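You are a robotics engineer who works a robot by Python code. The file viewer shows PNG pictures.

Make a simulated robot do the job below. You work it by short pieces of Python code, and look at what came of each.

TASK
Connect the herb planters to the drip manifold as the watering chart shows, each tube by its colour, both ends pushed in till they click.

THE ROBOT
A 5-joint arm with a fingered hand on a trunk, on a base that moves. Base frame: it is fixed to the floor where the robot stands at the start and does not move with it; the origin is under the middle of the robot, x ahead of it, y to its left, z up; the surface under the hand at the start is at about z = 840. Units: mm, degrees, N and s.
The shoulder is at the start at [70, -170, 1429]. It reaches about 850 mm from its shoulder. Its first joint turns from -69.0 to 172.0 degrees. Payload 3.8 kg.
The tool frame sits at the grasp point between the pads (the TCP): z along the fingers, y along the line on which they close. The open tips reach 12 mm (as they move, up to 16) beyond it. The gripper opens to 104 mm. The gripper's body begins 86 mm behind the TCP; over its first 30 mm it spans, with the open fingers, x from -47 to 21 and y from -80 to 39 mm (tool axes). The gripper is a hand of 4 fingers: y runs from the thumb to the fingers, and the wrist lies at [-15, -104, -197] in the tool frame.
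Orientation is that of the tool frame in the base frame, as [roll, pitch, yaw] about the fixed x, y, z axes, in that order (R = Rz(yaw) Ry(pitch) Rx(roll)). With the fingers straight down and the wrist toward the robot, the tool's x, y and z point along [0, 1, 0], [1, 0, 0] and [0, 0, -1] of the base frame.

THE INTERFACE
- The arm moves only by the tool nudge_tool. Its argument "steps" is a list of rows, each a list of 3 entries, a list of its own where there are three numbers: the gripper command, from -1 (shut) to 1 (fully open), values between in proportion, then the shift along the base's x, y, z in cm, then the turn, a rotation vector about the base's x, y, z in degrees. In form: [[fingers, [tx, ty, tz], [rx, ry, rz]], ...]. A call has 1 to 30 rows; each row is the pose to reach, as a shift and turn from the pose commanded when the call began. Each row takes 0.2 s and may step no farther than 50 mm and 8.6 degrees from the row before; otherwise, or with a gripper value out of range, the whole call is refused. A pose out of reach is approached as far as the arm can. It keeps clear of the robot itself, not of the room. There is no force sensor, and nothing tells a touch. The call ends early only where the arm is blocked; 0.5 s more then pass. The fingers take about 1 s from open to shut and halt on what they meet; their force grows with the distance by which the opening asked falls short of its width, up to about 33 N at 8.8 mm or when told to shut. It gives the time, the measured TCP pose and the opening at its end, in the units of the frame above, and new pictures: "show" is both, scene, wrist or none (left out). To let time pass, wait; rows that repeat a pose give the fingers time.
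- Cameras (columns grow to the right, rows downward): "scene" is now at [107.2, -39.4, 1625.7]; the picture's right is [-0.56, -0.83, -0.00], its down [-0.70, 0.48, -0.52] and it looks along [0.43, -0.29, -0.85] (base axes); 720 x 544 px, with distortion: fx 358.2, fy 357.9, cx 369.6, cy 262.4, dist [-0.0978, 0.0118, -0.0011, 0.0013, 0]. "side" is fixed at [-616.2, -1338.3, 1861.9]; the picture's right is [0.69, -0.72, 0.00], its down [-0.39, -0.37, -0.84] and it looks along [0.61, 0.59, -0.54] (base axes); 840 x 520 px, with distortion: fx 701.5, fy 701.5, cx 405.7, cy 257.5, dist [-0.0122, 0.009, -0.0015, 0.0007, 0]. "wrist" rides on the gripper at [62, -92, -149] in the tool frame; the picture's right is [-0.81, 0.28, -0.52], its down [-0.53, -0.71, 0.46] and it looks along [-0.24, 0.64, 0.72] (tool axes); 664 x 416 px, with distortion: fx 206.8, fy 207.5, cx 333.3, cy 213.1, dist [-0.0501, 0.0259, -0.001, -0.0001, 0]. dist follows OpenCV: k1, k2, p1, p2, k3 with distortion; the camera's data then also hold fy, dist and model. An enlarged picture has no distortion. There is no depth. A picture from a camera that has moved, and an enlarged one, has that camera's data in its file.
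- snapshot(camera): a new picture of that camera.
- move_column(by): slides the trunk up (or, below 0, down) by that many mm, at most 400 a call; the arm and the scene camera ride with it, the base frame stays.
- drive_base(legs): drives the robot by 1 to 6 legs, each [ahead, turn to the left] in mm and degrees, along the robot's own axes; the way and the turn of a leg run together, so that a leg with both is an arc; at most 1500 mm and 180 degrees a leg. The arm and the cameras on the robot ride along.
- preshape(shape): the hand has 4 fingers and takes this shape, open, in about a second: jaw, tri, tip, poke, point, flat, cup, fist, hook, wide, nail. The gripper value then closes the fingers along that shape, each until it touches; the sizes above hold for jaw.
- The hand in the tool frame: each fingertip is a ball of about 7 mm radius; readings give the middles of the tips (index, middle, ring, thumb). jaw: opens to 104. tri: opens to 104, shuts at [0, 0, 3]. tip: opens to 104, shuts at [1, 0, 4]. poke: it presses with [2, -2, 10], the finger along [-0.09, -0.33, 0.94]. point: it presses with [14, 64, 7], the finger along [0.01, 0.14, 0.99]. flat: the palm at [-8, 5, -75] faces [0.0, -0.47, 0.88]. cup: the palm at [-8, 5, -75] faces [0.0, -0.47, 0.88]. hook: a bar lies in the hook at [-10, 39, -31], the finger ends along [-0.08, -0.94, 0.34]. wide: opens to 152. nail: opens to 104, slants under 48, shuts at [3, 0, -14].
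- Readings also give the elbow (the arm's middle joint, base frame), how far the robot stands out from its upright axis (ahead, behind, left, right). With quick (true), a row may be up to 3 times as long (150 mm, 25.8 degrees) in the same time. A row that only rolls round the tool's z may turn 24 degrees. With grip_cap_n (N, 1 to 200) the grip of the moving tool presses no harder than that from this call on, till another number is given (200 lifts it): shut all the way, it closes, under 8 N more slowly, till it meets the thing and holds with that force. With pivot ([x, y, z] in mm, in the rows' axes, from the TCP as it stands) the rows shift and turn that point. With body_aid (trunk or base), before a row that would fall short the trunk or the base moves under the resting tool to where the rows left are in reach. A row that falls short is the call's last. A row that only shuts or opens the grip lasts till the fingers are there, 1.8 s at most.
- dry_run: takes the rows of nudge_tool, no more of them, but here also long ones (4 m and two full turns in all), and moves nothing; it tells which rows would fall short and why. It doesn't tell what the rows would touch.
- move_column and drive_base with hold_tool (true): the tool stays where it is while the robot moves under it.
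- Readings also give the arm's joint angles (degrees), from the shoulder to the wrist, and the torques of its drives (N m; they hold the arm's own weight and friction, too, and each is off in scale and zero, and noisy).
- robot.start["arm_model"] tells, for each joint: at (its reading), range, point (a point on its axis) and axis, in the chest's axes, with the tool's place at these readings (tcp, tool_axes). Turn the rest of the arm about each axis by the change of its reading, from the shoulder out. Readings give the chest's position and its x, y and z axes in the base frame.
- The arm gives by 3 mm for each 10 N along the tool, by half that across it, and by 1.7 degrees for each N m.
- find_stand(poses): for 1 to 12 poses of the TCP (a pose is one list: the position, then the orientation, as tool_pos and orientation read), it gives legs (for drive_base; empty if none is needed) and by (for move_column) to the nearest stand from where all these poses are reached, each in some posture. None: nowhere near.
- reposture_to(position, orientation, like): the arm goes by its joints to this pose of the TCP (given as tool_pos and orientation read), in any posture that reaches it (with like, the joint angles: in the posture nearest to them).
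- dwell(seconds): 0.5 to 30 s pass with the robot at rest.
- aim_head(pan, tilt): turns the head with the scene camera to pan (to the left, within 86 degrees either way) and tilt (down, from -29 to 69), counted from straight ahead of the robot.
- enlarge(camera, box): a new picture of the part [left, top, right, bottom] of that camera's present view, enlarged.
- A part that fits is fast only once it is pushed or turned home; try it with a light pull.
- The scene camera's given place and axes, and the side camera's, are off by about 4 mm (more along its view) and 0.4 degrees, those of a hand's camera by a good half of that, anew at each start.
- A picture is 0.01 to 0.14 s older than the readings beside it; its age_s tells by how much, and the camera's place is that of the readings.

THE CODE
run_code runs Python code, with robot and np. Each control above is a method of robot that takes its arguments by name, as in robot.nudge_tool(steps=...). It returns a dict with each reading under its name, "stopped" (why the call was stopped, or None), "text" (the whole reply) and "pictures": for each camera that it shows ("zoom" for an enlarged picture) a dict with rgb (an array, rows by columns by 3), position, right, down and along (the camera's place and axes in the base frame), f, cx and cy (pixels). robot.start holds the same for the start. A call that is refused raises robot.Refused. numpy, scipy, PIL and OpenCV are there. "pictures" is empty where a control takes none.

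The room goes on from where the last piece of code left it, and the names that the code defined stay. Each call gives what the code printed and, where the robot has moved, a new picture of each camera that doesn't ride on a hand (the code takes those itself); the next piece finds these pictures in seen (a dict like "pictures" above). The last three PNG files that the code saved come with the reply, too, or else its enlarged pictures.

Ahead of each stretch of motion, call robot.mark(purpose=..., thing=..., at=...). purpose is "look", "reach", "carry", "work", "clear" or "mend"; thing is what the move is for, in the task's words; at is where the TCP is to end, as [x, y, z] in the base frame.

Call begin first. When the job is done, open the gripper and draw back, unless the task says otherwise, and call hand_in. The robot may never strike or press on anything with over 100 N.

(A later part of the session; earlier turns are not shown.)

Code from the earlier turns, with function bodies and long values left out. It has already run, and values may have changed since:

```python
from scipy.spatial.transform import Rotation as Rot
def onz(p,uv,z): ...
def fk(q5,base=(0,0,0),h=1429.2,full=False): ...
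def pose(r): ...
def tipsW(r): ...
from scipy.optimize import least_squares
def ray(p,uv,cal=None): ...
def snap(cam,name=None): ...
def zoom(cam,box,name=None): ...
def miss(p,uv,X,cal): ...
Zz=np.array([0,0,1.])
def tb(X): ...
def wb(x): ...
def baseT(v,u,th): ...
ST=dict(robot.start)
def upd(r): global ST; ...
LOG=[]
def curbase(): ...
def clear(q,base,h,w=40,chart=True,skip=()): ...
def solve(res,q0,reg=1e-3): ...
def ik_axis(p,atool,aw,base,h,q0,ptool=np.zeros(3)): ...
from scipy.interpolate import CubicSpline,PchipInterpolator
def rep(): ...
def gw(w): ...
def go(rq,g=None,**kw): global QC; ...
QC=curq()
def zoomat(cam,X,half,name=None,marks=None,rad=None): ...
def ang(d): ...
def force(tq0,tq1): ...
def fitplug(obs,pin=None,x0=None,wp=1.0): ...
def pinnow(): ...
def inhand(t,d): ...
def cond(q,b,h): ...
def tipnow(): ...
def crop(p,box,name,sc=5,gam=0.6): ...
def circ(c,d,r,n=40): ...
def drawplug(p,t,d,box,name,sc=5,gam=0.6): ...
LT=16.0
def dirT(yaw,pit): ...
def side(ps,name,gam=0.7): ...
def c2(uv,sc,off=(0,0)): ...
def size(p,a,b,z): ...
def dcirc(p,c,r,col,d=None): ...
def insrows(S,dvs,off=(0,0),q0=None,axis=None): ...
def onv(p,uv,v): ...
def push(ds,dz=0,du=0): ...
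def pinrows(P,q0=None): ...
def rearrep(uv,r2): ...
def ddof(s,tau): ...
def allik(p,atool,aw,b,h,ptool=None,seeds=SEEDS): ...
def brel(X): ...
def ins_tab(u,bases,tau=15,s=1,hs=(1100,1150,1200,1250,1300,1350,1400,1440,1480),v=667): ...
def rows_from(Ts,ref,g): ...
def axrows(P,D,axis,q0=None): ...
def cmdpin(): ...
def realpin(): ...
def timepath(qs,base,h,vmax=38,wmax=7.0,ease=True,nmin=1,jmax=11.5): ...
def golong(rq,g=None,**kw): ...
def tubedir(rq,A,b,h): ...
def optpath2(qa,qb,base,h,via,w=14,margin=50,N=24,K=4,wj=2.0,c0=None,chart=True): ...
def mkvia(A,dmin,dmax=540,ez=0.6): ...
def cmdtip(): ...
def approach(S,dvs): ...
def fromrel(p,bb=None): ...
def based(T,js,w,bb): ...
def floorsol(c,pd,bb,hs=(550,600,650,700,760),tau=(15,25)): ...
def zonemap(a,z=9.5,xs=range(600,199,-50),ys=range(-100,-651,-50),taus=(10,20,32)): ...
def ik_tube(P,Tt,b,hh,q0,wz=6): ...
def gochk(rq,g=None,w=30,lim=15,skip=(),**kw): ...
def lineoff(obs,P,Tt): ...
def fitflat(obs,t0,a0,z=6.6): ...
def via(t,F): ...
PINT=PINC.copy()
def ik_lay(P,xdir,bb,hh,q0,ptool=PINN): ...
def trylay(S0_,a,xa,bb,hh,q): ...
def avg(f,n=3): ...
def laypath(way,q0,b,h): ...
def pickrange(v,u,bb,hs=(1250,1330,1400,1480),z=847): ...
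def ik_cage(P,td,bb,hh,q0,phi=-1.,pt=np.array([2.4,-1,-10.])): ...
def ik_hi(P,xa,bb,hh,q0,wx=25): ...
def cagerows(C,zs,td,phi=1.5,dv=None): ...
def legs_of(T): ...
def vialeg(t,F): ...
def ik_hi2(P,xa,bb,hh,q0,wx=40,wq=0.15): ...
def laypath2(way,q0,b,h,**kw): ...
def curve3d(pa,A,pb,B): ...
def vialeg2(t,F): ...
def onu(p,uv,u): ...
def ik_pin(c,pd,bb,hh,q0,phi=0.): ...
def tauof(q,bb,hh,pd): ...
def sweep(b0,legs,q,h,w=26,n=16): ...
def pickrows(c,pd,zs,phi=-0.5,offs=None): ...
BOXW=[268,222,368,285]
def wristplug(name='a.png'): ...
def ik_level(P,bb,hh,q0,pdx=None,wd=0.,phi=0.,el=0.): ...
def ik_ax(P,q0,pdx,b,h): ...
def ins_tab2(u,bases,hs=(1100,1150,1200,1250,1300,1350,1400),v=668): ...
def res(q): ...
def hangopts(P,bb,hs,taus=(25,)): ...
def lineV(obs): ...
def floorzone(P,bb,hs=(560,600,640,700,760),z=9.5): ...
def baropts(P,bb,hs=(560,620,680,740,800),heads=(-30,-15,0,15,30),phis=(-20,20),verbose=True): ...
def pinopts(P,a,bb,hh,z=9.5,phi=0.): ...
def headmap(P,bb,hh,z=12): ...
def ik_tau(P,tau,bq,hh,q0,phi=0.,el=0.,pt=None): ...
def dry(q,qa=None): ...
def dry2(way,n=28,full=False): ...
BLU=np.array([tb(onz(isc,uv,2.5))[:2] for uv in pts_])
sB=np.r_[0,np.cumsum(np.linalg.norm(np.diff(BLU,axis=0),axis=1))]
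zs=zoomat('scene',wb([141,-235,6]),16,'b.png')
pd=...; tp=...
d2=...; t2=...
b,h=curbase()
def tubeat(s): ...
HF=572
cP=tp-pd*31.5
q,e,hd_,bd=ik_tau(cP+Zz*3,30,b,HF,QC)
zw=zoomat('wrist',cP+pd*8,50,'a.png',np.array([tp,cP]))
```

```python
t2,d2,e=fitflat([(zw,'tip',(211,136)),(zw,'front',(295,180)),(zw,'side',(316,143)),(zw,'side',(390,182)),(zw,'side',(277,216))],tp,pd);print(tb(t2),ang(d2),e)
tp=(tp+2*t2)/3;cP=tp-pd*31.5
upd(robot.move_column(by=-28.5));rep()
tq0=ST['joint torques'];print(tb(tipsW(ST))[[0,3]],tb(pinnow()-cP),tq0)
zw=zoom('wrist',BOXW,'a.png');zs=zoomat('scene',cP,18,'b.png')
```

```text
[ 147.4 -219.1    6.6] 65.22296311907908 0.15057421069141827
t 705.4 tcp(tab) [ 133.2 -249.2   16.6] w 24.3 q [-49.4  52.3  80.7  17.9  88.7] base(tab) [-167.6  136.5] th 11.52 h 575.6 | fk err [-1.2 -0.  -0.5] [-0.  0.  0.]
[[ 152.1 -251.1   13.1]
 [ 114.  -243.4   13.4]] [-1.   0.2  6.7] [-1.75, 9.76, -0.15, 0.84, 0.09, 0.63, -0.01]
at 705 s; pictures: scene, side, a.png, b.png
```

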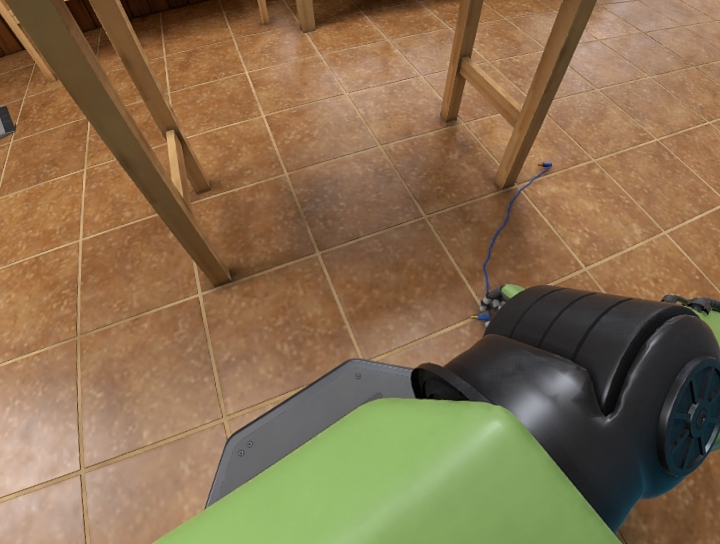

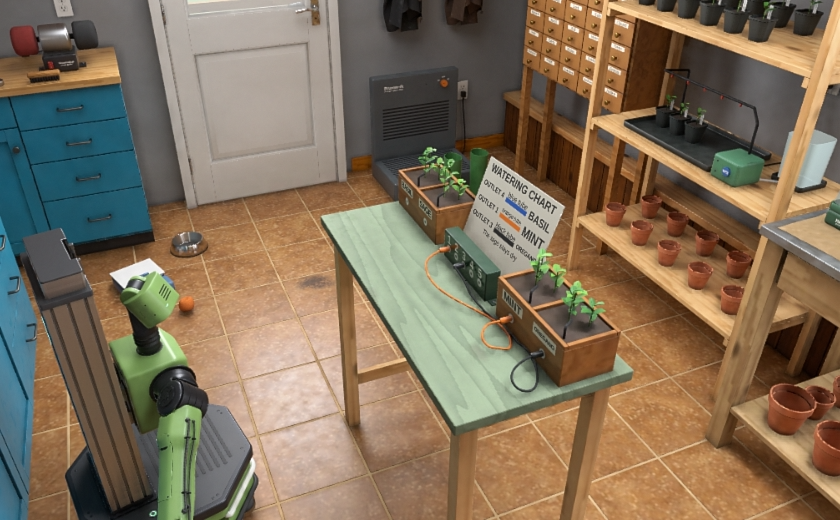

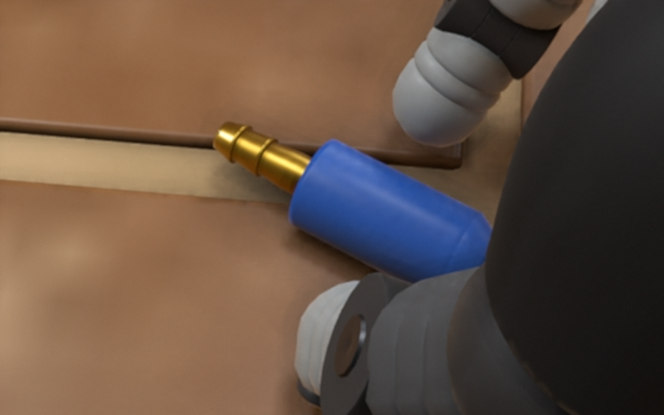

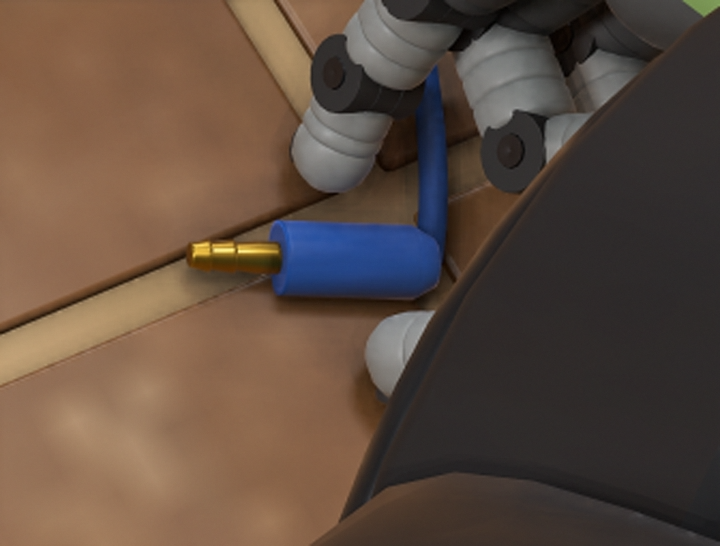

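```python
b,h=curbase();lag=pose(ST)[:3,3]-fk(QC,b,h)[:3,3]
p0=cmdpin()+(cP-pinnow())*[1,1,0]+pd*0.8
rq=[]
for dz in (-2.6,-3.6):
    q,e,hd_,bd=ik_tau(p0+Zz*dz,30,b,h,QC);rq.append(q)
go(np.array(rq),g=gw(21));print(tb(tipsW(ST))[[0,3]].round(1),'F',tb(force(tq0,ST['joint torques'])).round(1))
go(np.array([QC]),g=-1,grip_cap_n=4);print(tb(tipsW(ST))[[0,3]].round(1),'F',tb(force(tq0,ST['joint torques'])).round(1),ST['fingertips'])
zw=zoom('wrist',BOXW,'a.png');zs=zoomat('scene',cP,18,'b.png')
```

```text
t 706.2 tcp(tab) [ 134.7 -248.7   13. ] w 18.6 q [-48.6  51.3  80.5  17.1  88.5] base(tab) [-167.6  136.5] th 11.52 h 575.6 | fk err [-0.2  0.3 -0.3] [-0.1  0.  -0. ]
  q-QC [ 0.  -0.   0.1  0.2 -0.9] lag(tab) [0.2 1.  0.2]
[[ 152.  -251.1    9.3]
 [ 117.1 -242.1   10.3]] F [ 0.3  1.1 -2.2]
t 707.5 tcp(tab) [ 134.5 -249.1   13.3] w 4.5 q [-48.7  51.4  80.5  17.1  88.6] base(tab) [-167.7  136.6] th 11.52 h 575.7 | fk err [-0.6  0.4 -0.4] [-0.   0.1 -0. ]
  q-QC [-0.1  0.1  0.1  0.2 -0.8] lag(tab) [-0.2  0.4  0.3]
[[ 146.  -248.4    9.2]
 [ 122.6 -244.7   10.4]] F [-0.2  1.  -0.7] [[0.9, 11.0, 5.3], [-7.7, -2.6, -51.4], [-24.3, -6.8, -59.9], [0.0, -12.6, 3.2]]
at 707 s; pictures: scene, side, a.png, b.png
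```

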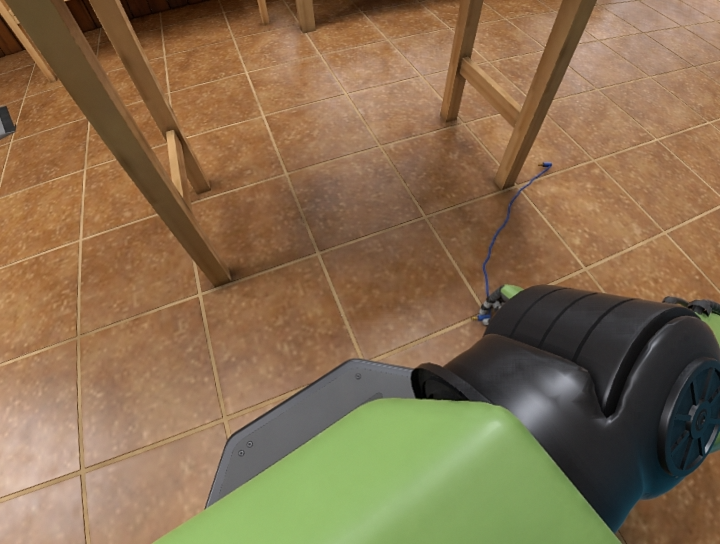

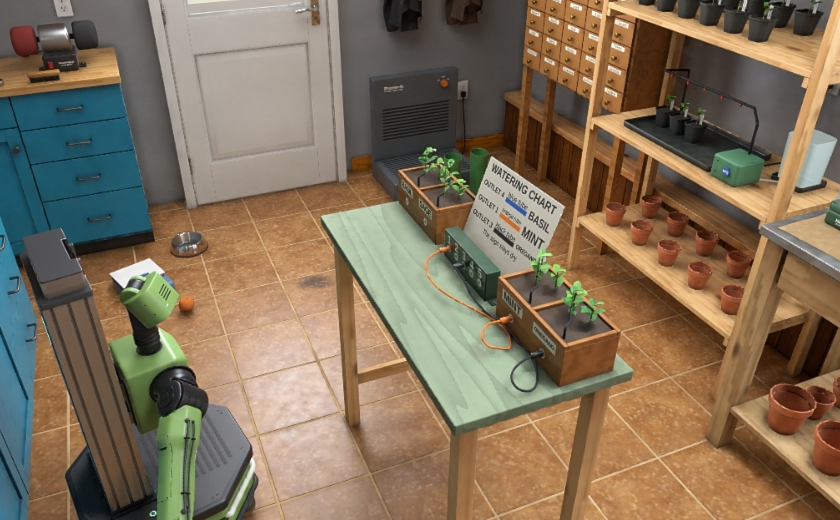

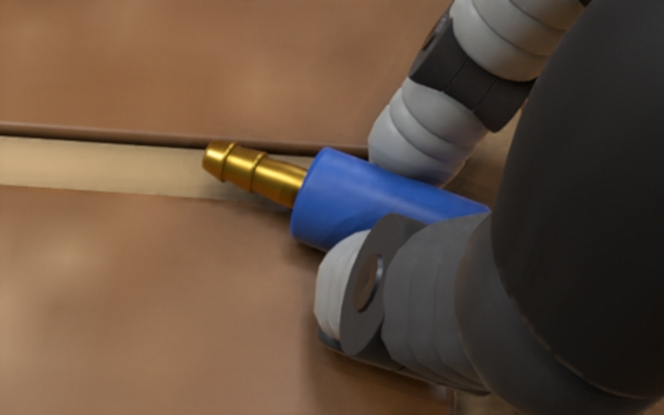

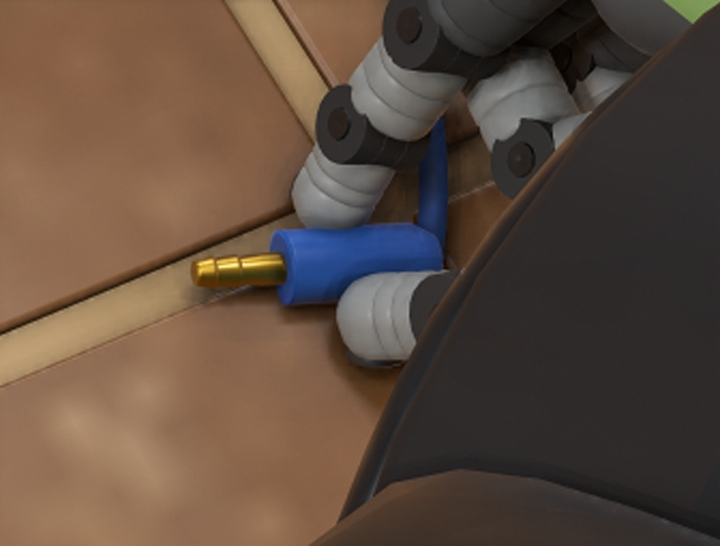

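```python
obs=[(zw,'tip',(207,159)),(zw,'front',(307,193)),(zw,'side',(328,147)),(zw,'side',(486,206)),(zw,'side',(293,238)),(zw,'side',(325,251)),(zs,'tip',(195,273)),(zs,'front',(282,267)),(zs,'side',(285,229)),(zs,'side',(415,223)),(zs,'side',(292,306))]
t2,d2,e=fitflat(obs[:6],tp,dirT(75,0));print('flat',tb(t2),ang(d2),e)
t3,d3,e=fitplug(obs,None,(t2,d2));print('3d',tb(t3),ang(d3),np.degrees(np.arcsin(d3[2])),e)
TT,DD=inhand(t2,d2)
T=pose(ST);pn=pinnow();ax=t2-d2*((t2-pn)@d2);AXP=(ax-T[:3,3])@T[:3,:3];print('axis point, tool',AXP.round(1),tb(ax))
b,h=curbase();lag=pose(ST)[:3,3]-fk(QC,b,h)[:3,3];print(tb(lag))
def ik_soft(P,tau,hdg,q0,b,h,wh=15):
    D=ddof(1,tau);pdx=dirT(hdg,0)
    def res(q):
        T=fk(q,b,h);return np.r_[3*(T[:3,3]+T[:3,:3]@AXP-P),60*T[2,1],60*(T[:3,:3]@D)[2],wh*T[:3,1]@pdx]
    return solve(res,np.array(q0,float))
pB_,aB_=tubeat(262);print(pB_,aB_)
way=np.array([[*tb(ax)[:2],6.6,30,77],[137,-245,13,30,76],[172,-232,18,29,66],[250,-264,19,27,42],[325,-322,19,24,16],[362,-383,19,22,0],[pB_[0]+7,pB_[1]+7,18,21,-8],[*pB_,15.5,21,-9],[*pB_,12,21,-9]])
d=np.r_[0,np.cumsum(np.linalg.norm(np.diff(way[:,:3],axis=0),axis=1))];f=PchipInterpolator(d,way)
ss=np.r_[d[1],np.linspace(d[1]+14,d[-3]-16,11),d[-3],d[-2],d[-1]]
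q=QC;rq=[]
for s_ in ss:
    w=f(s_);q,e=ik_soft(wb(w[:3])-lag,w[3],w[4],q,b,h,wh=40 if 30<s_<d[-3]-30 else 5);rq.append(q);T,js=fk(q,b,h,True)
    tipz=[(T[:3,3]+T[:3,:3]@np.array(x))[2] for x in (ST['fingertips'][0],ST['fingertips'][3],TT)]
    print(q.round(),w[:3].round(),'hd %.0f el %.0f phi %.1f'%(ang(T[:3,:3]@DD),np.degrees((T[:3,:3]@DD)[2]),np.degrees(T[2,1])),np.round(tipz),'base',based(T,js,14,b)[0].min().round())
rq=np.array(rq);Ts=[fk(x,b,h) for x in np.vstack([QC,rq])]
print([round(np.degrees(Rot.from_matrix(c[:3,:3]@a[:3,:3].T).magnitude()),1) for a,c in zip(Ts,Ts[1:])],[round(np.linalg.norm(c[:3,3]-a[:3,3])) for a,c in zip(Ts,Ts[1:])])
print(robot.dry_run(steps=rows_from(Ts[1:],Ts[0],[-1]*len(rq)))['text'])
```

```text
flat [ 142.8 -218.6    6.6] 72.12654859610396 0.2142207934272437
3d [ 143.9 -219.     6.4] 74.71740864983492 6.200327405590331 0.6999274251769688
tip in tool [24.2  1.  21.5] tau 29.7 yaw 4.5 grip behind tip 29.2 axis off pinch [-1.6 -0.5  2.8]
axis point, tool [-1.1 -1.3  7.1] [ 133.8 -246.4    6.6]
[0.5 0.4 0.7]
[ 334.9 -420.1] -60.75681913756505
[-49.  53.  81.  17.  90.] [ 137. -245.   13.] hd 73 el 0 phi -0.0 [15. 16. 12.] base 91.0
[-49.  53.  83.  14.  91.] [ 148. -240.   16.] hd 72 el 0 phi -0.0 [18. 19. 15.] base 93.0
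[-46.  53.  89.   1.  97.] [ 177. -232.   18.] hd 63 el -1 phi -2.4 [19. 22. 17.] base 110.0
[-43.  52.  90.  -9. 102.] [ 205. -240.   19.] hd 54 el -2 phi -2.8 [20. 22. 17.] base 102.0
[-38.  50.  90. -18. 106.] [ 233. -254.   19.] hd 45 el -3 phi -2.5 [20. 23. 17.] base 94.0
[-33.  48.  90. -26. 108.] [ 258. -269.   19.] hd 36 el -4 phi -1.8 [20. 23. 16.] base 86.0
[-27.  46.  87. -35. 110.] [ 283. -285.   19.] hd 27 el -4 phi -1.1 [20. 22. 16.] base 78.0
[-20.  44.  84. -42. 111.] [ 307. -304.   19.] hd 19 el -5 phi -0.6 [21. 22. 16.] base 69.0
[-13.  42.  78. -47. 111.] [ 327. -324.   19.] hd 11 el -6 phi -0.3 [21. 22. 15.] base 58.0
[ -6.  41.  71. -50. 111.] [ 347. -349.   19.] hd 4 el -7 phi -0.2 [21. 22. 15.] base 50.0
[  1.  41.  63. -52. 111.] [ 361. -375.   19.] hd -2 el -8 phi -0.3 [21. 22. 14.] base 48.0
[  3.  41.  58. -53. 113.] [ 353. -400.   19.] hd -8 el -8 phi -0.0 [20. 22. 14.] base 53.0
[  3.  42.  57. -56. 116.] [ 342. -413.   18.] hd -13 el -9 phi 0.0 [20. 21. 13.] base 55.0
[  3.  42.  56. -56. 118.] [ 335. -420.   16.] hd -15 el -9 phi 0.1 [17. 19. 10.] base 56.0
[  3.  42.  55. -54. 117.] [ 335. -420.   12.] hd -14 el -9 phi 0.0 [14. 15.  7.] base 55.0
[np.float64(1.4), np.float64(0.9), np.float64(9.3), np.float64(8.8), np.float64(9.3), np.float64(9.0), np.float64(8.9), np.float64(8.5), np.float64(7.7), np.float64(6.9), np.float64(6.4), np.float64(6.0), np.float64(4.9), np.float64(2.0), np.float64(1.3)] [7, 12, 30, 29, 30, 29, 29, 30, 29, 31, 30, 26, 17, 10, 4]
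every row is in reach
fingertips at the last pose, as now bent (base frame): [[134.0, -530.0, 14.0], [118.0, -503.0, 64.0], [104.0, -490.0, 65.0], [146.0, -509.0, 15.0]]
at 707 s; pictures: scene, side
```

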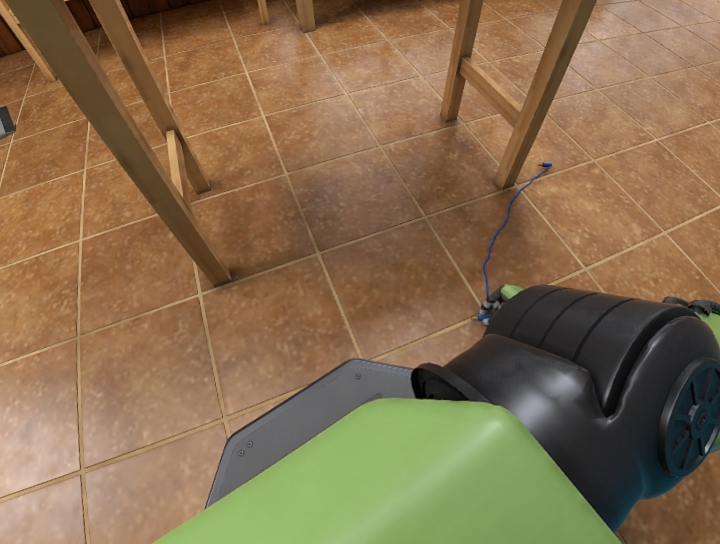

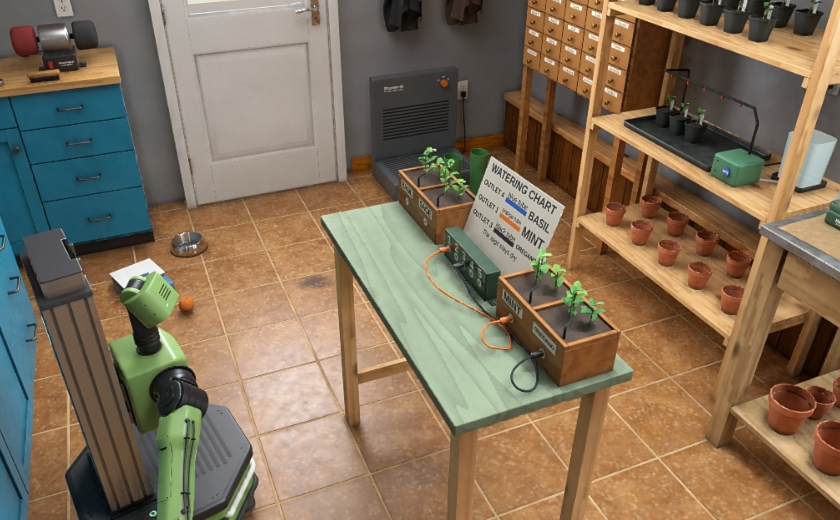

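```python
pL=pB_+[-0.3,1.8]
way[-3,:2]=pL+[7,7];way[-2,:2]=pL;way[-1,:2]=pL;way[-1,2]=11.6
d=np.r_[0,np.cumsum(np.linalg.norm(np.diff(way[:,:3],axis=0),axis=1))];f=PchipInterpolator(d,way)
def solveway(ss,q):
    o=[]
    for s_ in ss:
        w=f(s_);q,e=ik_soft(wb(w[:3])-lag,w[3],w[4],q,b,h,wh=5+35*min(1,s_/40,max(0,(d[-3]-s_)/40)));o.append(q)
    return np.array(o)
mid=solveway(np.linspace(d[1],d[-3],60),QC)
rq=np.vstack([mid[0],timepath(mid,b,h,vmax=40,wmax=8.3,ease=False),solveway([d[-2],d[-1]],mid[-1])])
print(len(rq),[tb(fk(q,b,h)[:3,3]).round().tolist() for q in rq])
robot.mark(purpose='mend',thing='blue plug: seat it deeper in the pinch on a loop of its own tube',at=fk(rq[-1],b,h)[:3,3].round().tolist())
go(rq);tq1=ST['joint torques'];print(tb(tipsW(ST))[[0,3]].round(1),ST['fingertips'],tq1)
zw=zoom('wrist',BOXW,'a.png');z1=zoom('wrist',[230,170,410,330],'b.png');zs=zoomat('scene',wb([290,-370,0]),55,'c.png')
```

```text
14 [[137.0, -248.0, 19.0], [165.0, -236.0, 24.0], [191.0, -238.0, 24.0], [215.0, -248.0, 25.0], [238.0, -261.0, 25.0], [260.0, -273.0, 25.0], [283.0, -288.0, 25.0], [305.0, -306.0, 25.0], [325.0, -327.0, 25.0], [348.0, -355.0, 25.0], [360.0, -387.0, 25.0], [339.0, -413.0, 24.0], [332.0, -420.0, 22.0], [332.0, -420.0, 18.0]]
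t 710.7 tcp(tab) [ 333.6 -419.2   16.1] w 4.5 q [  3.   41.5  55.2 -54.1 115.8] base(tab) [-167.5  136.4] th 11.52 h 575.6 | fk err [-1.5  0.6  0.2] [-0.   0.  -0.2]
  q-QC [ 0.1 -0.1 -0.2  0.2 -1.1] lag(tab) [-0.7  0.5 -1.4]
[[ 335.2 -429.7   11.7]
 [ 336.5 -406.9   13.1]] [[1.3, 10.1, 5.2], [-8.1, -2.5, -52.9], [-25.3, -5.7, -61.0], [0.0, -12.6, 3.2]] [5.29, 15.97, 0.06, 2.34, 0.07, 0.19, 0.04]
at 711 s; pictures: scene, side, a.png, b.png, c.png
```

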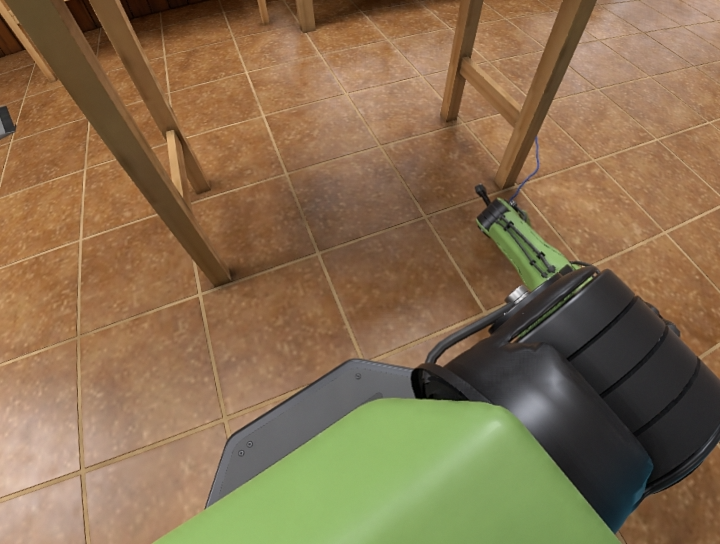

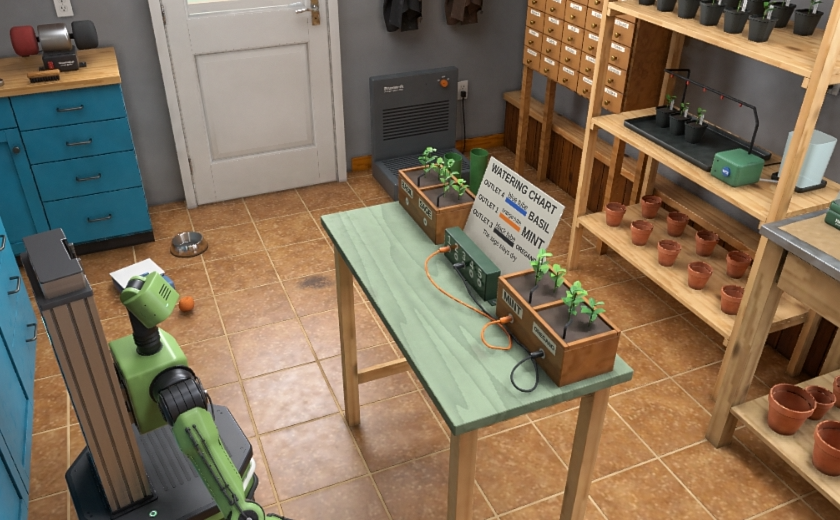

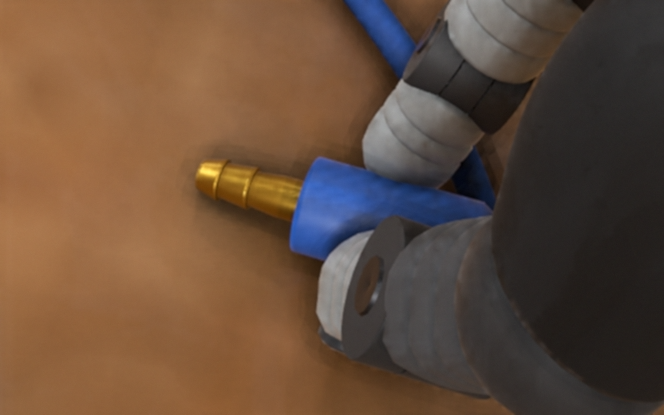

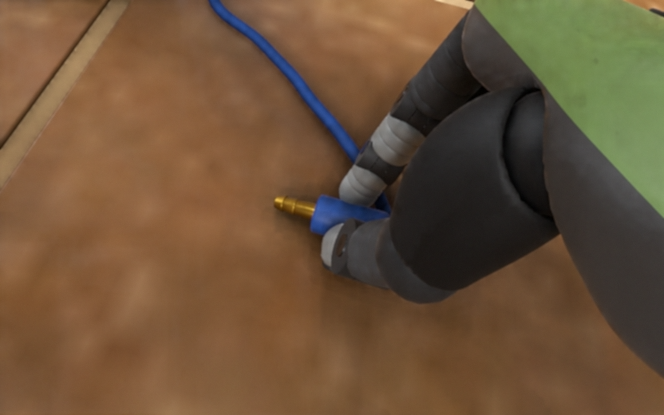

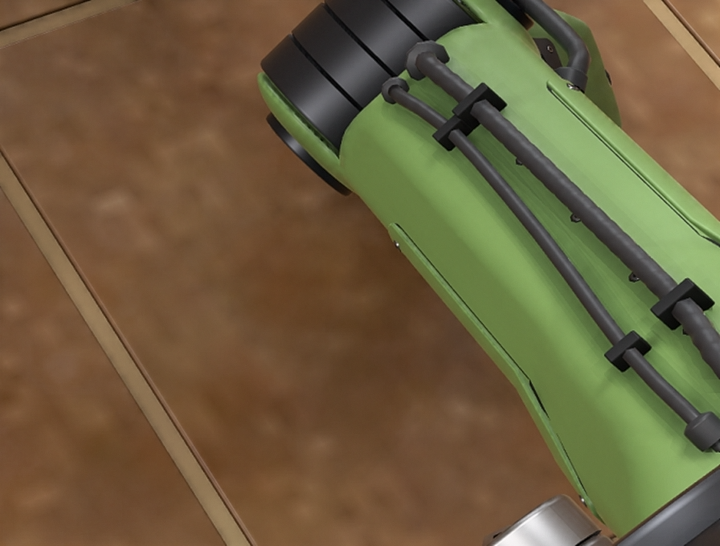

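```python
iw=snap('wrist','a.png');z2=zoom('wrist',[230,80,400,260],'b.png');zs=zoom('scene',[480,100,590,215],'c.png')
```

```text
at 711 s; pictures: a.png, b.png, c.png
```

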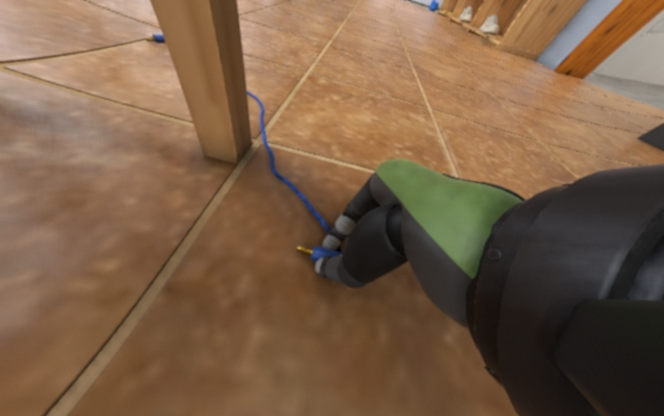

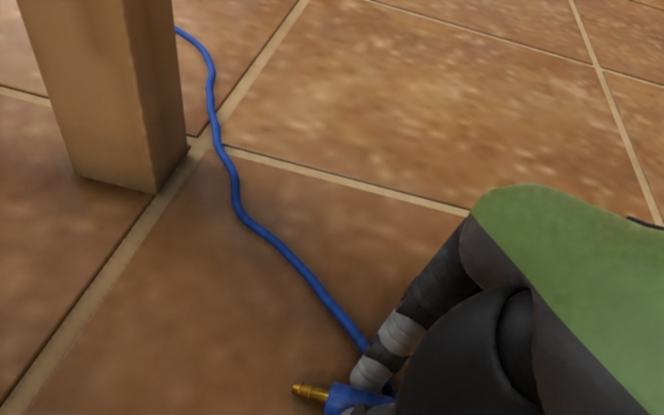

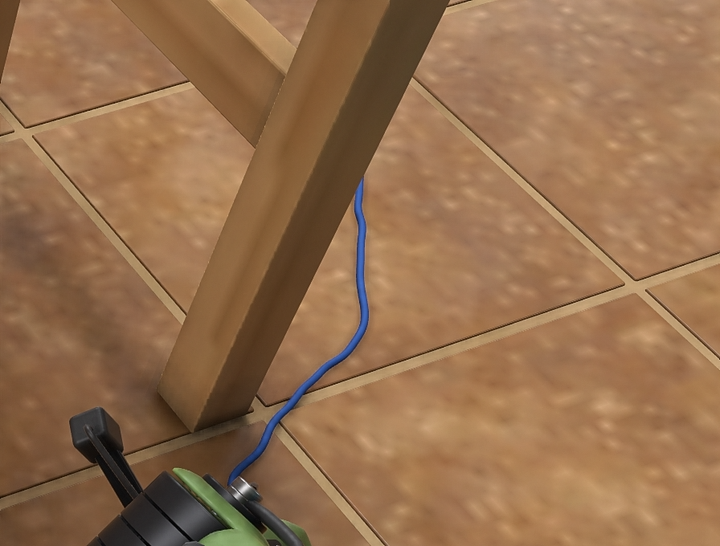

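```python
def fithand(obs,ft,T,x0=(30,0,15,0.5,0.)):
    """plug in the tool frame, its axis held at the fingertips' mid y"""
    pn=(np.array(ft[0])+ft[3])/2
    def unp(x):
        d=np.array([np.cos(x[3])*np.cos(x[4]),np.sin(x[4]),np.sin(x[3])*np.cos(x[4])]);return np.array(x[:3]),d
    def f(x):
        t,d=unp(x);tw=T[:3,3]+T[:3,:3]@t;dw=T[:3,:3]@d;r=[]
        for p,k,uv in obs:
            if k=='side': o,v=ray(p,uv);n=np.cross(v,dw);n/=np.linalg.norm(n);r.append(abs((tw-o)@n)-6.6)
            else: r+=list(miss(p,uv,tw-dw*{'tip':0,'front':LT}[k],None))
        a=t-d*((t-pn)@d);r.append(3*(a[1]-pn[1]));r.append(3*x[4])
        return r
    s=least_squares(f,x0);t,d=unp(s.x);a=t-d*((t-pn)@d);n=np.array([-d[2],0,d[0]])
    print('tau %.1f yaw %.1f behind tip %.1f shallow by %.2f rms %.2f'%(np.degrees(s.x[3]),np.degrees(s.x[4]),(t-pn)@d,(a-pn)@n,np.sqrt(np.mean(s.fun**2))));return t,d
obs0=obs[:6];T_0=pose(LOG[-2]);ft0=LOG[-2]['fingertips']
fithand(obs0,ft0,T_0)
zw=zoom('wrist',BOXW)
obs1=[(zw,'tip',(200,178)),(zw,'front',(303,204)),(zw,'side',(319,157)),(zw,'side',(484,201)),(zw,'side',(291,249)),(zw,'side',(323,260))]
fithand(obs1,ST['fingertips'],pose(ST));fithand(obs1,ft0,pose(ST))
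za=zoom('wrist',[295,238,345,270],'a.png')
print(tb(onz(iw,(150,39),6.6)),[tb(onz(z2,uv,2.5))[:2].round().tolist() for uv in [(362,345),(320,288),(275,240),(240,213),(233,172),(218,143),(210,100),(212,68),(178,31)]])
```

```text
tau 33.0 yaw 6.1 behind tip 30.2 shallow by 4.19 rms 0.17
tau 35.3 yaw 2.1 behind tip 30.5 shallow by 4.34 rms 0.11
tau 34.8 yaw 1.7 behind tip 30.8 shallow by 4.98 rms 0.11
[ 752.8 -790.5    6.6] [[340.0, -451.0], [365.0, -478.0], [394.0, -503.0], [416.0, -516.0], [431.0, -548.0], [447.0, -571.0], [468.0, -614.0], [482.0, -654.0], [522.0, -694.0]]
at 711 s; pictures: a.png
```

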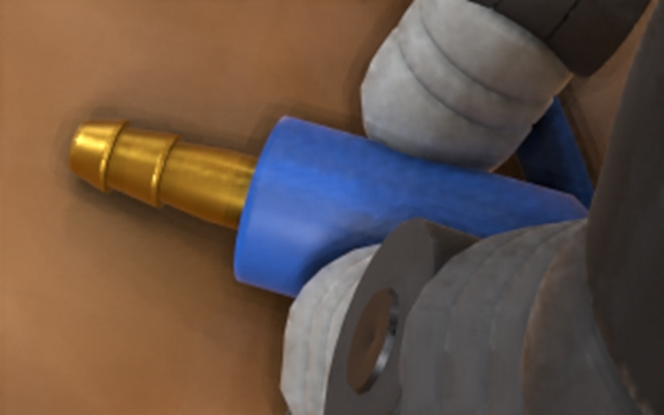

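```python
b,h=curbase()
def legpose(z,tau,s,bq,hh,q0,el=90):
    P=wb([459.5,-515.5,z]);D=ddof(1,tau)
    q,e=ik_axis(P,D,s*Zz,bq,hh,q0,PINT);T,js=fk(q,bq,hh,True)
    n=T[:3,:3]@np.array([-D[2],0,D[0]])
    return q,e,ang(n)
for s in (1,-1):
  for hh in (575,700):
    for z in (150,250,350,450,550,650):
        o=[]
        for ta in (15,33):
            got=[]
            for sd in ([20,40,60,-50,160],[40,40,50,-30,150],[10,50,70,30,-50],[30,50,60,40,-20],[0,60,60,60,160],[50,40,60,-70,-160],[-20,60,80,30,-40]):
                q,e,a=legpose(z,ta,s,b,hh,sd)
                if e<0.5 and q[2]>15 and not any(abs(q-g).max()<2 for g in got): got.append(q);o.append('tau%d %s hd%.0f'%(ta,q.round().astype(int),a))
        if o:print(s,hh,z,' | '.join(o))
```

```text
1 575 450 tau15 [ 22  65  24  45 159] hd30
1 575 550 tau15 [ -41  110   79  -75 -127] hd-24 | tau33 [ 35  66  20  51 168] hd34 | tau33 [-64 118  66 -81 -94] hd-18
1 575 650 tau15 [ -20  106   81  -71 -148] hd-26 | tau33 [ -43  116   70  -80 -115] hd-25
1 700 550 tau15 [ 24  63  19  47 155] hd28
1 700 650 tau15 [ 17  73  32  41 168] hd33 | tau15 [ -48  111   77  -75 -121] hd-23 | tau33 [ 37  64  16  53 164] hd33
-1 575 150 tau33 [ 25  47  33 -12 -21] hd-80
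-1 575 250 tau15 [  1  61  51  12 -17] hd-51 | tau33 [ 21  53  57 -40 -12] hd-89
-1 575 350 tau15 [-10  77  52  29  -2] hd-36 | tau15 [-61 117  73 -46  73] hd-81 | tau33 [ 30  56  64 -59 -15] hd-98 | tau33 [-38 101  69 -12  52] hd-67
-1 575 450 tau15 [-12  88  45  46   8] hd-26 | tau15 [ 19  67  78 -55 -18] hd-86 | tau33 [-26 100  44  43  33] hd-33 | tau33 [ 42  58  66 -70 -25] hd-100
-1 575 550 tau15 [-12  98  39  54  17] hd-23 | tau15 [ 39  64  77 -65 -36] hd-90 | tau33 [-26 108  33  56  40] hd-31 | tau33 [ 59  57  65 -75 -40] hd-97
-1 575 650 tau15 [-12 108  35  56  27] hd-26 | tau15 [ 61  59  72 -70 -56] hd-88 | tau33 [-29 118  22  62  52] hd-37 | tau33 [ 80  54  58 -78 -60] hd-88
-1 700 350 tau15 [  5  57  46  13 -22] hd-53 | tau33 [ 20  52  53 -34 -13] hd-87
-1 700 450 tau15 [-8 74 53 23 -5] hd-40 | tau33 [ 27  56  63 -55 -13] hd-96
-1 700 550 tau15 [-12  86  46  43   5] hd-28 | tau15 [-27  99  80 -38  35] hd-75 | tau15 [ 13  69  78 -50 -13] hd-84 | tau33 [ 39  58  66 -67 -22] hd-100 | tau33 [-27  98  47  38  32] hd-36
-1 700 650 tau15 [-12  96  41  52  14] hd-23 | tau15 [ 34  65  78 -64 -31] hd-90 | tau33 [-26 106  36  54  38] hd-31 | tau33 [ 54  58  65 -74 -36] hd-98
at 711 s; pictures: none, as the robot has not moved
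```

```python
zl=zoom('wrist',[190,110,280,175],'a.png');zl2=zoom('wrist',[140,0,280,100],'b.png');zl3=zoom('scene',[490,0,630,130],'c.png')
print([tb(onz(z2,uv,0)).round(1).tolist() for uv in [(75,175),(155,194),(188,150)]],[tb(onz(zs,uv,0)).round(1).tolist() for uv in [(160,392),(191,432),(248,412)]])
```

```text
[[503.0, -515.9, 0.0], [461.9, -516.8, 0.0], [461.5, -560.1, 0.0]] [[500.1, -519.8, 0.0], [461.6, -518.5, 0.0], [462.0, -563.5, 0.0]]
at 711 s; pictures: a.png, b.png, c.png
```

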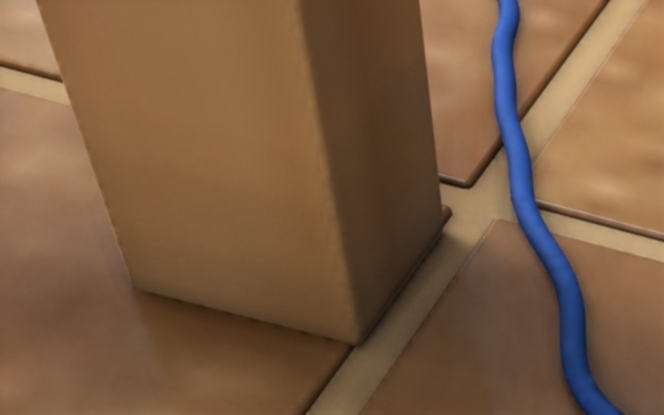

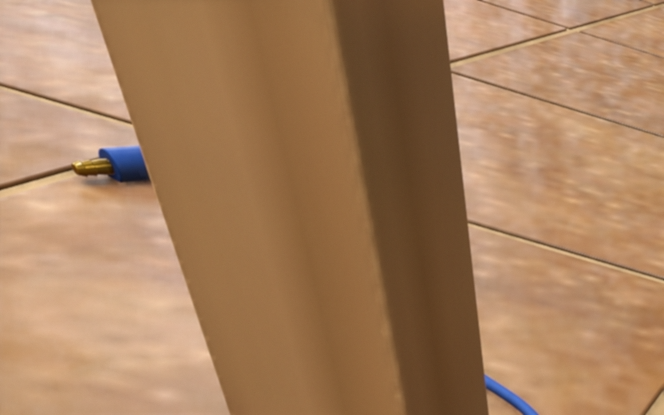

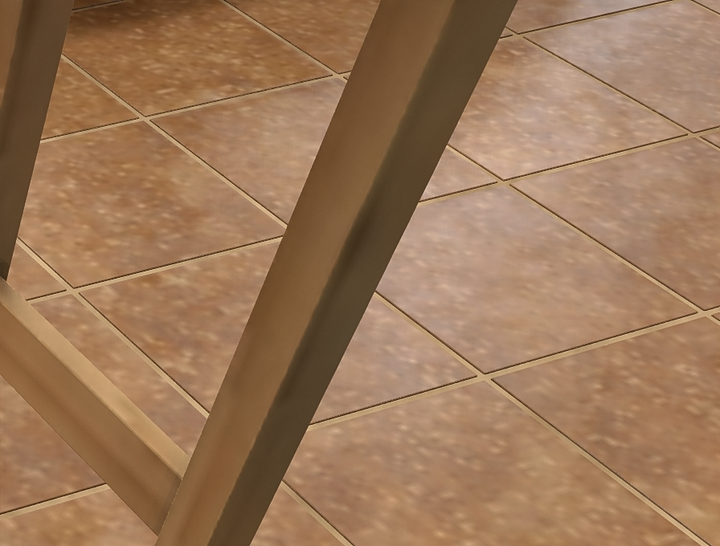

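```python
def edgechk(p,uv,c=(461.8,-517.5)):
    o,d=ray(p,uv);o=tb(o);d=tb(d);k=((np.array(c)-o[:2])@d[:2])/(d[:2]@d[:2]);X=o+k*d;n=np.array([-d[1],d[0]])/np.hypot(*d[:2]);return round(X[2]),round((X[:2]-c)@n,1),n.round(2)
for p_,uv in [(zl,(360,345)),(zl,(298,0)),(zl2,(403,414)),(zl2,(333,0)),(zl3,(208,545)),(zl3,(320,305)),(zl3,(455,0))]:print(edgechk(p_,uv))
zl4=zoomat('side',wb([462,-517,620]),45,'a.png',np.array([wb([461.8,-517.5,z]) for z in (520,560,600,640,680,720)]))
LC=np.array([461.8,-517.5])
b,h=curbase()
for ta in (24,28,32,35):
    o=[];q=np.array([-30,100,55,20,40.])
    for z in (460,430,400,370,340,310,280):
        D=ddof(1,ta);q,e=ik_axis(wb([LC[0]-4.7,LC[1]+4.7,z]),D,-Zz,b,h,q,PINT);T=fk(q,b,h);n=T[:3,:3]@np.array([-D[2],0,D[0]])
        o.append('z%d %s e%.0f hd%.0f'%(z,q.round().astype(int),e,ang(n)))
    print(ta);print('\n'.join('   '+x for x in o))
```

```text
(-1, np.float64(-0.7), array([0.9, 0.5]))
(66, np.float64(-1.0), array([0.9, 0.5]))
(74, np.float64(-0.2), array([0.9, 0.5]))
(141, np.float64(-1.4), array([0.9, 0.5]))
(214, np.float64(-2.1), array([0.8, 0.6]))
(378, np.float64(-3.1), array([0.8, 0.6]))
(522, np.float64(-0.9), array([0.8, 0.6]))
24
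   z460 [-19  95  44  47  20] e0 hd-27
   z430 [-19  92  47  43  18] e0 hd-29
   z400 [-19  89  50  37  16] e0 hd-32
   z370 [-19  86  54  29  14] e0 hd-36
   z340 [-18  83  59  16  13] e0 hd-43
   z310 [-14  77  65   0  10] e4 hd-53
   z280 [  6  61  67 -31  -8] e0 hd-76
28
   z460 [-22  97  43  47  25] e0 hd-29
   z430 [-22  95  47  42  23] e0 hd-31
   z400 [-22  92  50  35  22] e0 hd-34
   z370 [-22  89  55  26  21] e0 hd-39
   z340 [-23  87  65   3  24] e0 hd-52
   z310 [-19  81  65   2  17] e9 hd-52
   z280 [-12  73  66  -4   8] e16 hd-58
32
   z460 [-25 100  43  47  31] e0 hd-31
   z430 [-25  97  46  41  29] e0 hd-33
   z400 [-26  95  50  34  28] e0 hd-36
   z370 [-26  93  56  24  28] e0 hd-42
   z340 [-28  92  66   2  34] e2 hd-55
   z310 [-24  86  66   3  26] e14 hd-53
   z280 [-18  78  66   1  17] e23 hd-55
35
   z460 [-28 102  42  47  35] e0 hd-32
   z430 [-28  99  46  41  34] e0 hd-35
   z400 [-28  97  50  34  33] e0 hd-38
   z370 [-29  95  56  23  34] e0 hd-44
   z340 [-41 103  69 -12  58] e0 hd-68
   z310 [-58 113  67 -22  79] e0 hd-78
   z280 [-65 116  66 -24  88] e7 hd-80
at 711 s; pictures: a.png
```

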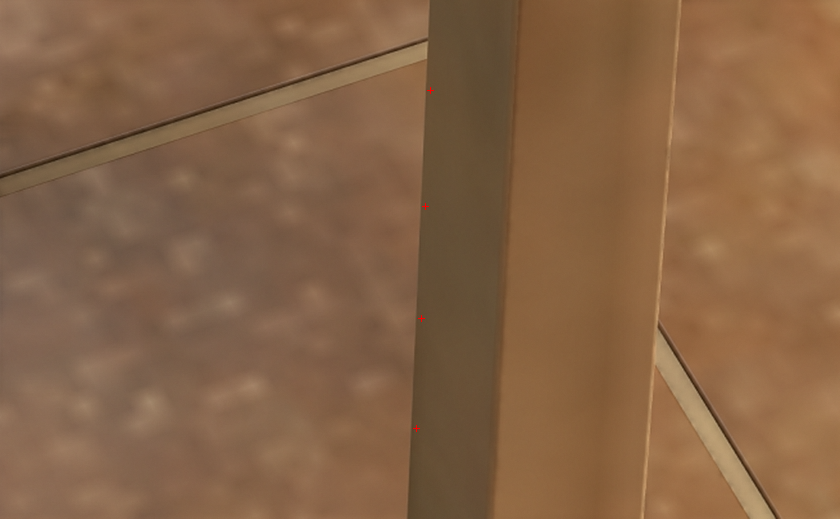

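```python
LS=np.array([461.0,-561.5])
for bb in (None,(-130,120,11),(-100,100,11),(-130,100,0),(-130,120,20)):
  bq=b if bb is None else baseT(*bb);print(bb)
  for ta in (15,25,33):
    o=[];q=np.array([25,65,25,45,160.])
    for z in (600,550,500,450,400,350,300):
        D=ddof(1,ta);q2,e=ik_axis(wb([LS[0]-5.4,LS[1]-3.8,z]),D,Zz,bq,h,q,PINT);T=fk(q2,bq,h);n=T[:3,:3]@np.array([-D[2],0,D[0]])
        if e<25:o.append('z%d %s e%.0f hd%.0f'%(z,q2.round().astype(int),e,ang(n)))
    print('  ',ta,' | '.join(o))
```

```text
None
   15 z600 [ 19  80  35  28 171] e2 hd22 | z550 [ 21  75  30  32 166] e0 hd23 | z500 [ 25  70  24  36 160] e0 hd21 | z450 [ 31  64  15  40 152] e0 hd18 | z400 [ 39  60   3  44 143] e5 hd12 | z350 [ 35  58   3  42 143] e25 hd13
   25 z600 [ 30  74  29  34 167] e0 hd23 | z550 [ 34  69  21  39 161] e0 hd22 | z500 [ 40  64  11  45 153] e0 hd18 | z450 [ 42  61   3  48 148] e10 hd16
   33 z600 [ 41  69  21  39 163] e0 hd23 | z550 [ 46  65  10  46 156] e0 hd20 | z500 [ 47  62   3  50 152] e10 hd18
(-130, 120, 11)
   15 z600 [ 19  80  29  45 171] e16 hd31 | z550 [ 17  77  26  48 171] e4 hd33 | z500 [ 18  72  22  50 167] e0 hd31 | z450 [ 22  67  16  52 160] e0 hd28 | z400 [ 28  62   6  54 152] e0 hd22 | z350 [ 29  59   3  53 148] e15 hd20
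   25 z600 [ 28  75  24  48 171] e12 hd32 | z550 [ 26  72  20  52 171] e0 hd33 | z500 [ 29  67  13  56 164] e0 hd30 | z450 [ 36  63   3  59 156] e0 hd24 | z400 [ 32  61   3  57 155] e20 hd24
   33 z600 [ 35  72  20  52 171] e8 hd32 | z550 [ 35  68  14  56 169] e0 hd33 | z500 [ 40  64   4  60 161] e0 hd27 | z450 [ 36  62   3  60 161] e19 hd28
(-100, 100, 11)
   15 z550 [ 16  77  21  61 171] e14 hd40 | z500 [ 15  74  19  63 171] e0 hd40 | z450 [ 17  69  14  63 165] e0 hd37 | z400 [ 21  64   8  64 158] e0 hd32 | z350 [ 23  60   3  62 153] e10 hd27
   25 z550 [ 25  72  16  64 171] e14 hd39 | z500 [ 24  69  12  66 171] e0 hd40 | z450 [ 28  65   5  68 164] e0 hd34 | z400 [ 27  62   3  67 161] e15 hd32
   33 z550 [ 33  69  10  67 171] e13 hd38 | z500 [ 33  66   6  70 170] e0 hd38 | z450 [ 31  64   3  70 167] e15 hd36
(-130, 100, 0)
   15 z600 [ 17  74  65   7 169] e0 hd21 | z550 [ 18  69  59  16 165] e0 hd24 | z500 [ 19  64  53  22 160] e0 hd25 | z450 [ 21  59  46  28 154] e0 hd24 | z400 [ 24  54  37  34 148] e0 hd22 | z350 [ 30  48  23  41 140] e0 hd18 | z300 [ 41  44   3  49 131] e8 hd12
   25 z600 [ 26  67  56  20 167] e0 hd26 | z550 [ 26  63  49  28 164] e0 hd28 | z500 [ 27  58  42  35 159] e0 hd28 | z450 [ 30  54  33  41 153] e0 hd26 | z400 [ 36  49  18  49 146] e0 hd22 | z350 [ 43  45   3  55 138] e10 hd16
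   33 z600 [ 32  62  49  29 167] e0 hd30 | z550 [ 33  58  41  37 164] e0 hd30 | z500 [ 35  54  32  44 159] e0 hd29 | z450 [ 40  50  18  52 152] e0 hd25 | z400 [ 46  46   3  58 144] e8 hd20
(-130, 120, 20)
   15 z600 [ 20  84   4  60 171] e19 hd31 | z550 [ 18  81   3  61 171] e10 hd31 | z500 [ 16  78   3  60 171] e19 hd31
   25 z600 [ 29  81   3  60 171] e14 hd30 | z550 [ 26  78   3  59 171] e24 hd30
   33 z600 [ 35  79   3  59 171] e20 hd30
at 711 s; pictures: none, as the robot has not moved
```

```python
def edgefit(obs):
    A=[];y=[]
    for p,uv in obs:
        o,d=ray(p,uv);o=tb(o);d=tb(d);n=np.array([-d[1],d[0]])/np.hypot(*d[:2]);A.append(n);y.append(n@o[:2])
    A=np.array(A);y=np.array(y);x=np.linalg.lstsq(A,y,rcond=None)[0];return x.round(1),(A@x-y).round(1)
print(edgefit([(zl,(441,225)),(zl,(420,0)),(zl2,(487,414)),(zl2,(443,0)),(zl3,(251,545)),(zl3,(517,0)),(zl4,(494,518)),(zl4,(519,0))]))
print(edgefit([(zl,(360,345)),(zl,(298,0)),(zl2,(403,414)),(zl2,(333,0)),(zl3,(208,545)),(zl3,(455,0)),(zl4,(407,518)),(zl4,(430,0))]))
def ik_up(P,q0,ta=26):
    return ik_axis(P,ddof(1,ta),Zz,b,h,q0,AXP)
ZL=570;PC=wb([454.4,-561.5,ZL])
qe,e=ik_up(PC,[32,71,24,37,164]);T=fk(qe,b,h);nL=T[:3,:3]@np.array([-ddof(1,26)[2],0,ddof(1,26)[0]]);print(qe.round(1),e,ang(nL))
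for k in (40,25,12,0,-3,-8):
    q,e=ik_up(PC-nL*k,qe);print(k,q.round(1),round(e,2),clear(q,b,h,w=10)['legR'])
```

```text
(array([ 461.4, -560.7]), array([-0.9, -0.1, -0.6,  0. ,  1.3,  0.1,  0. , -0.4]))
(array([ 460.5, -517.5]), array([-0.4, -0.1, -0.9,  0.3,  1.1, -0.1, -0.3,  0.1]))
[ 32.2  70.9  23.4  39.7 165. ] 1.3693320567462724e-06 24.326406023159944
40 [ 29.8  73.6  17.8  47.7 169.1] 0.0 (46, 7)
25 [ 30.5  72.7  20.   44.7 167.7] 0.0 (31, 7)
12 [ 31.3  71.8  21.8  42.1 166.4] 0.0 (18, 7)
0 [ 32.2  70.9  23.4  39.7 165. ] 0.0 (7, 7)
-3 [ 32.5  70.7  23.8  39.  164.6] 0.0 (5, 7)
-8 [ 32.9  70.3  24.4  38.  163.9] 0.0 (1, 7)
at 711 s; pictures: none, as the robot has not moved
```

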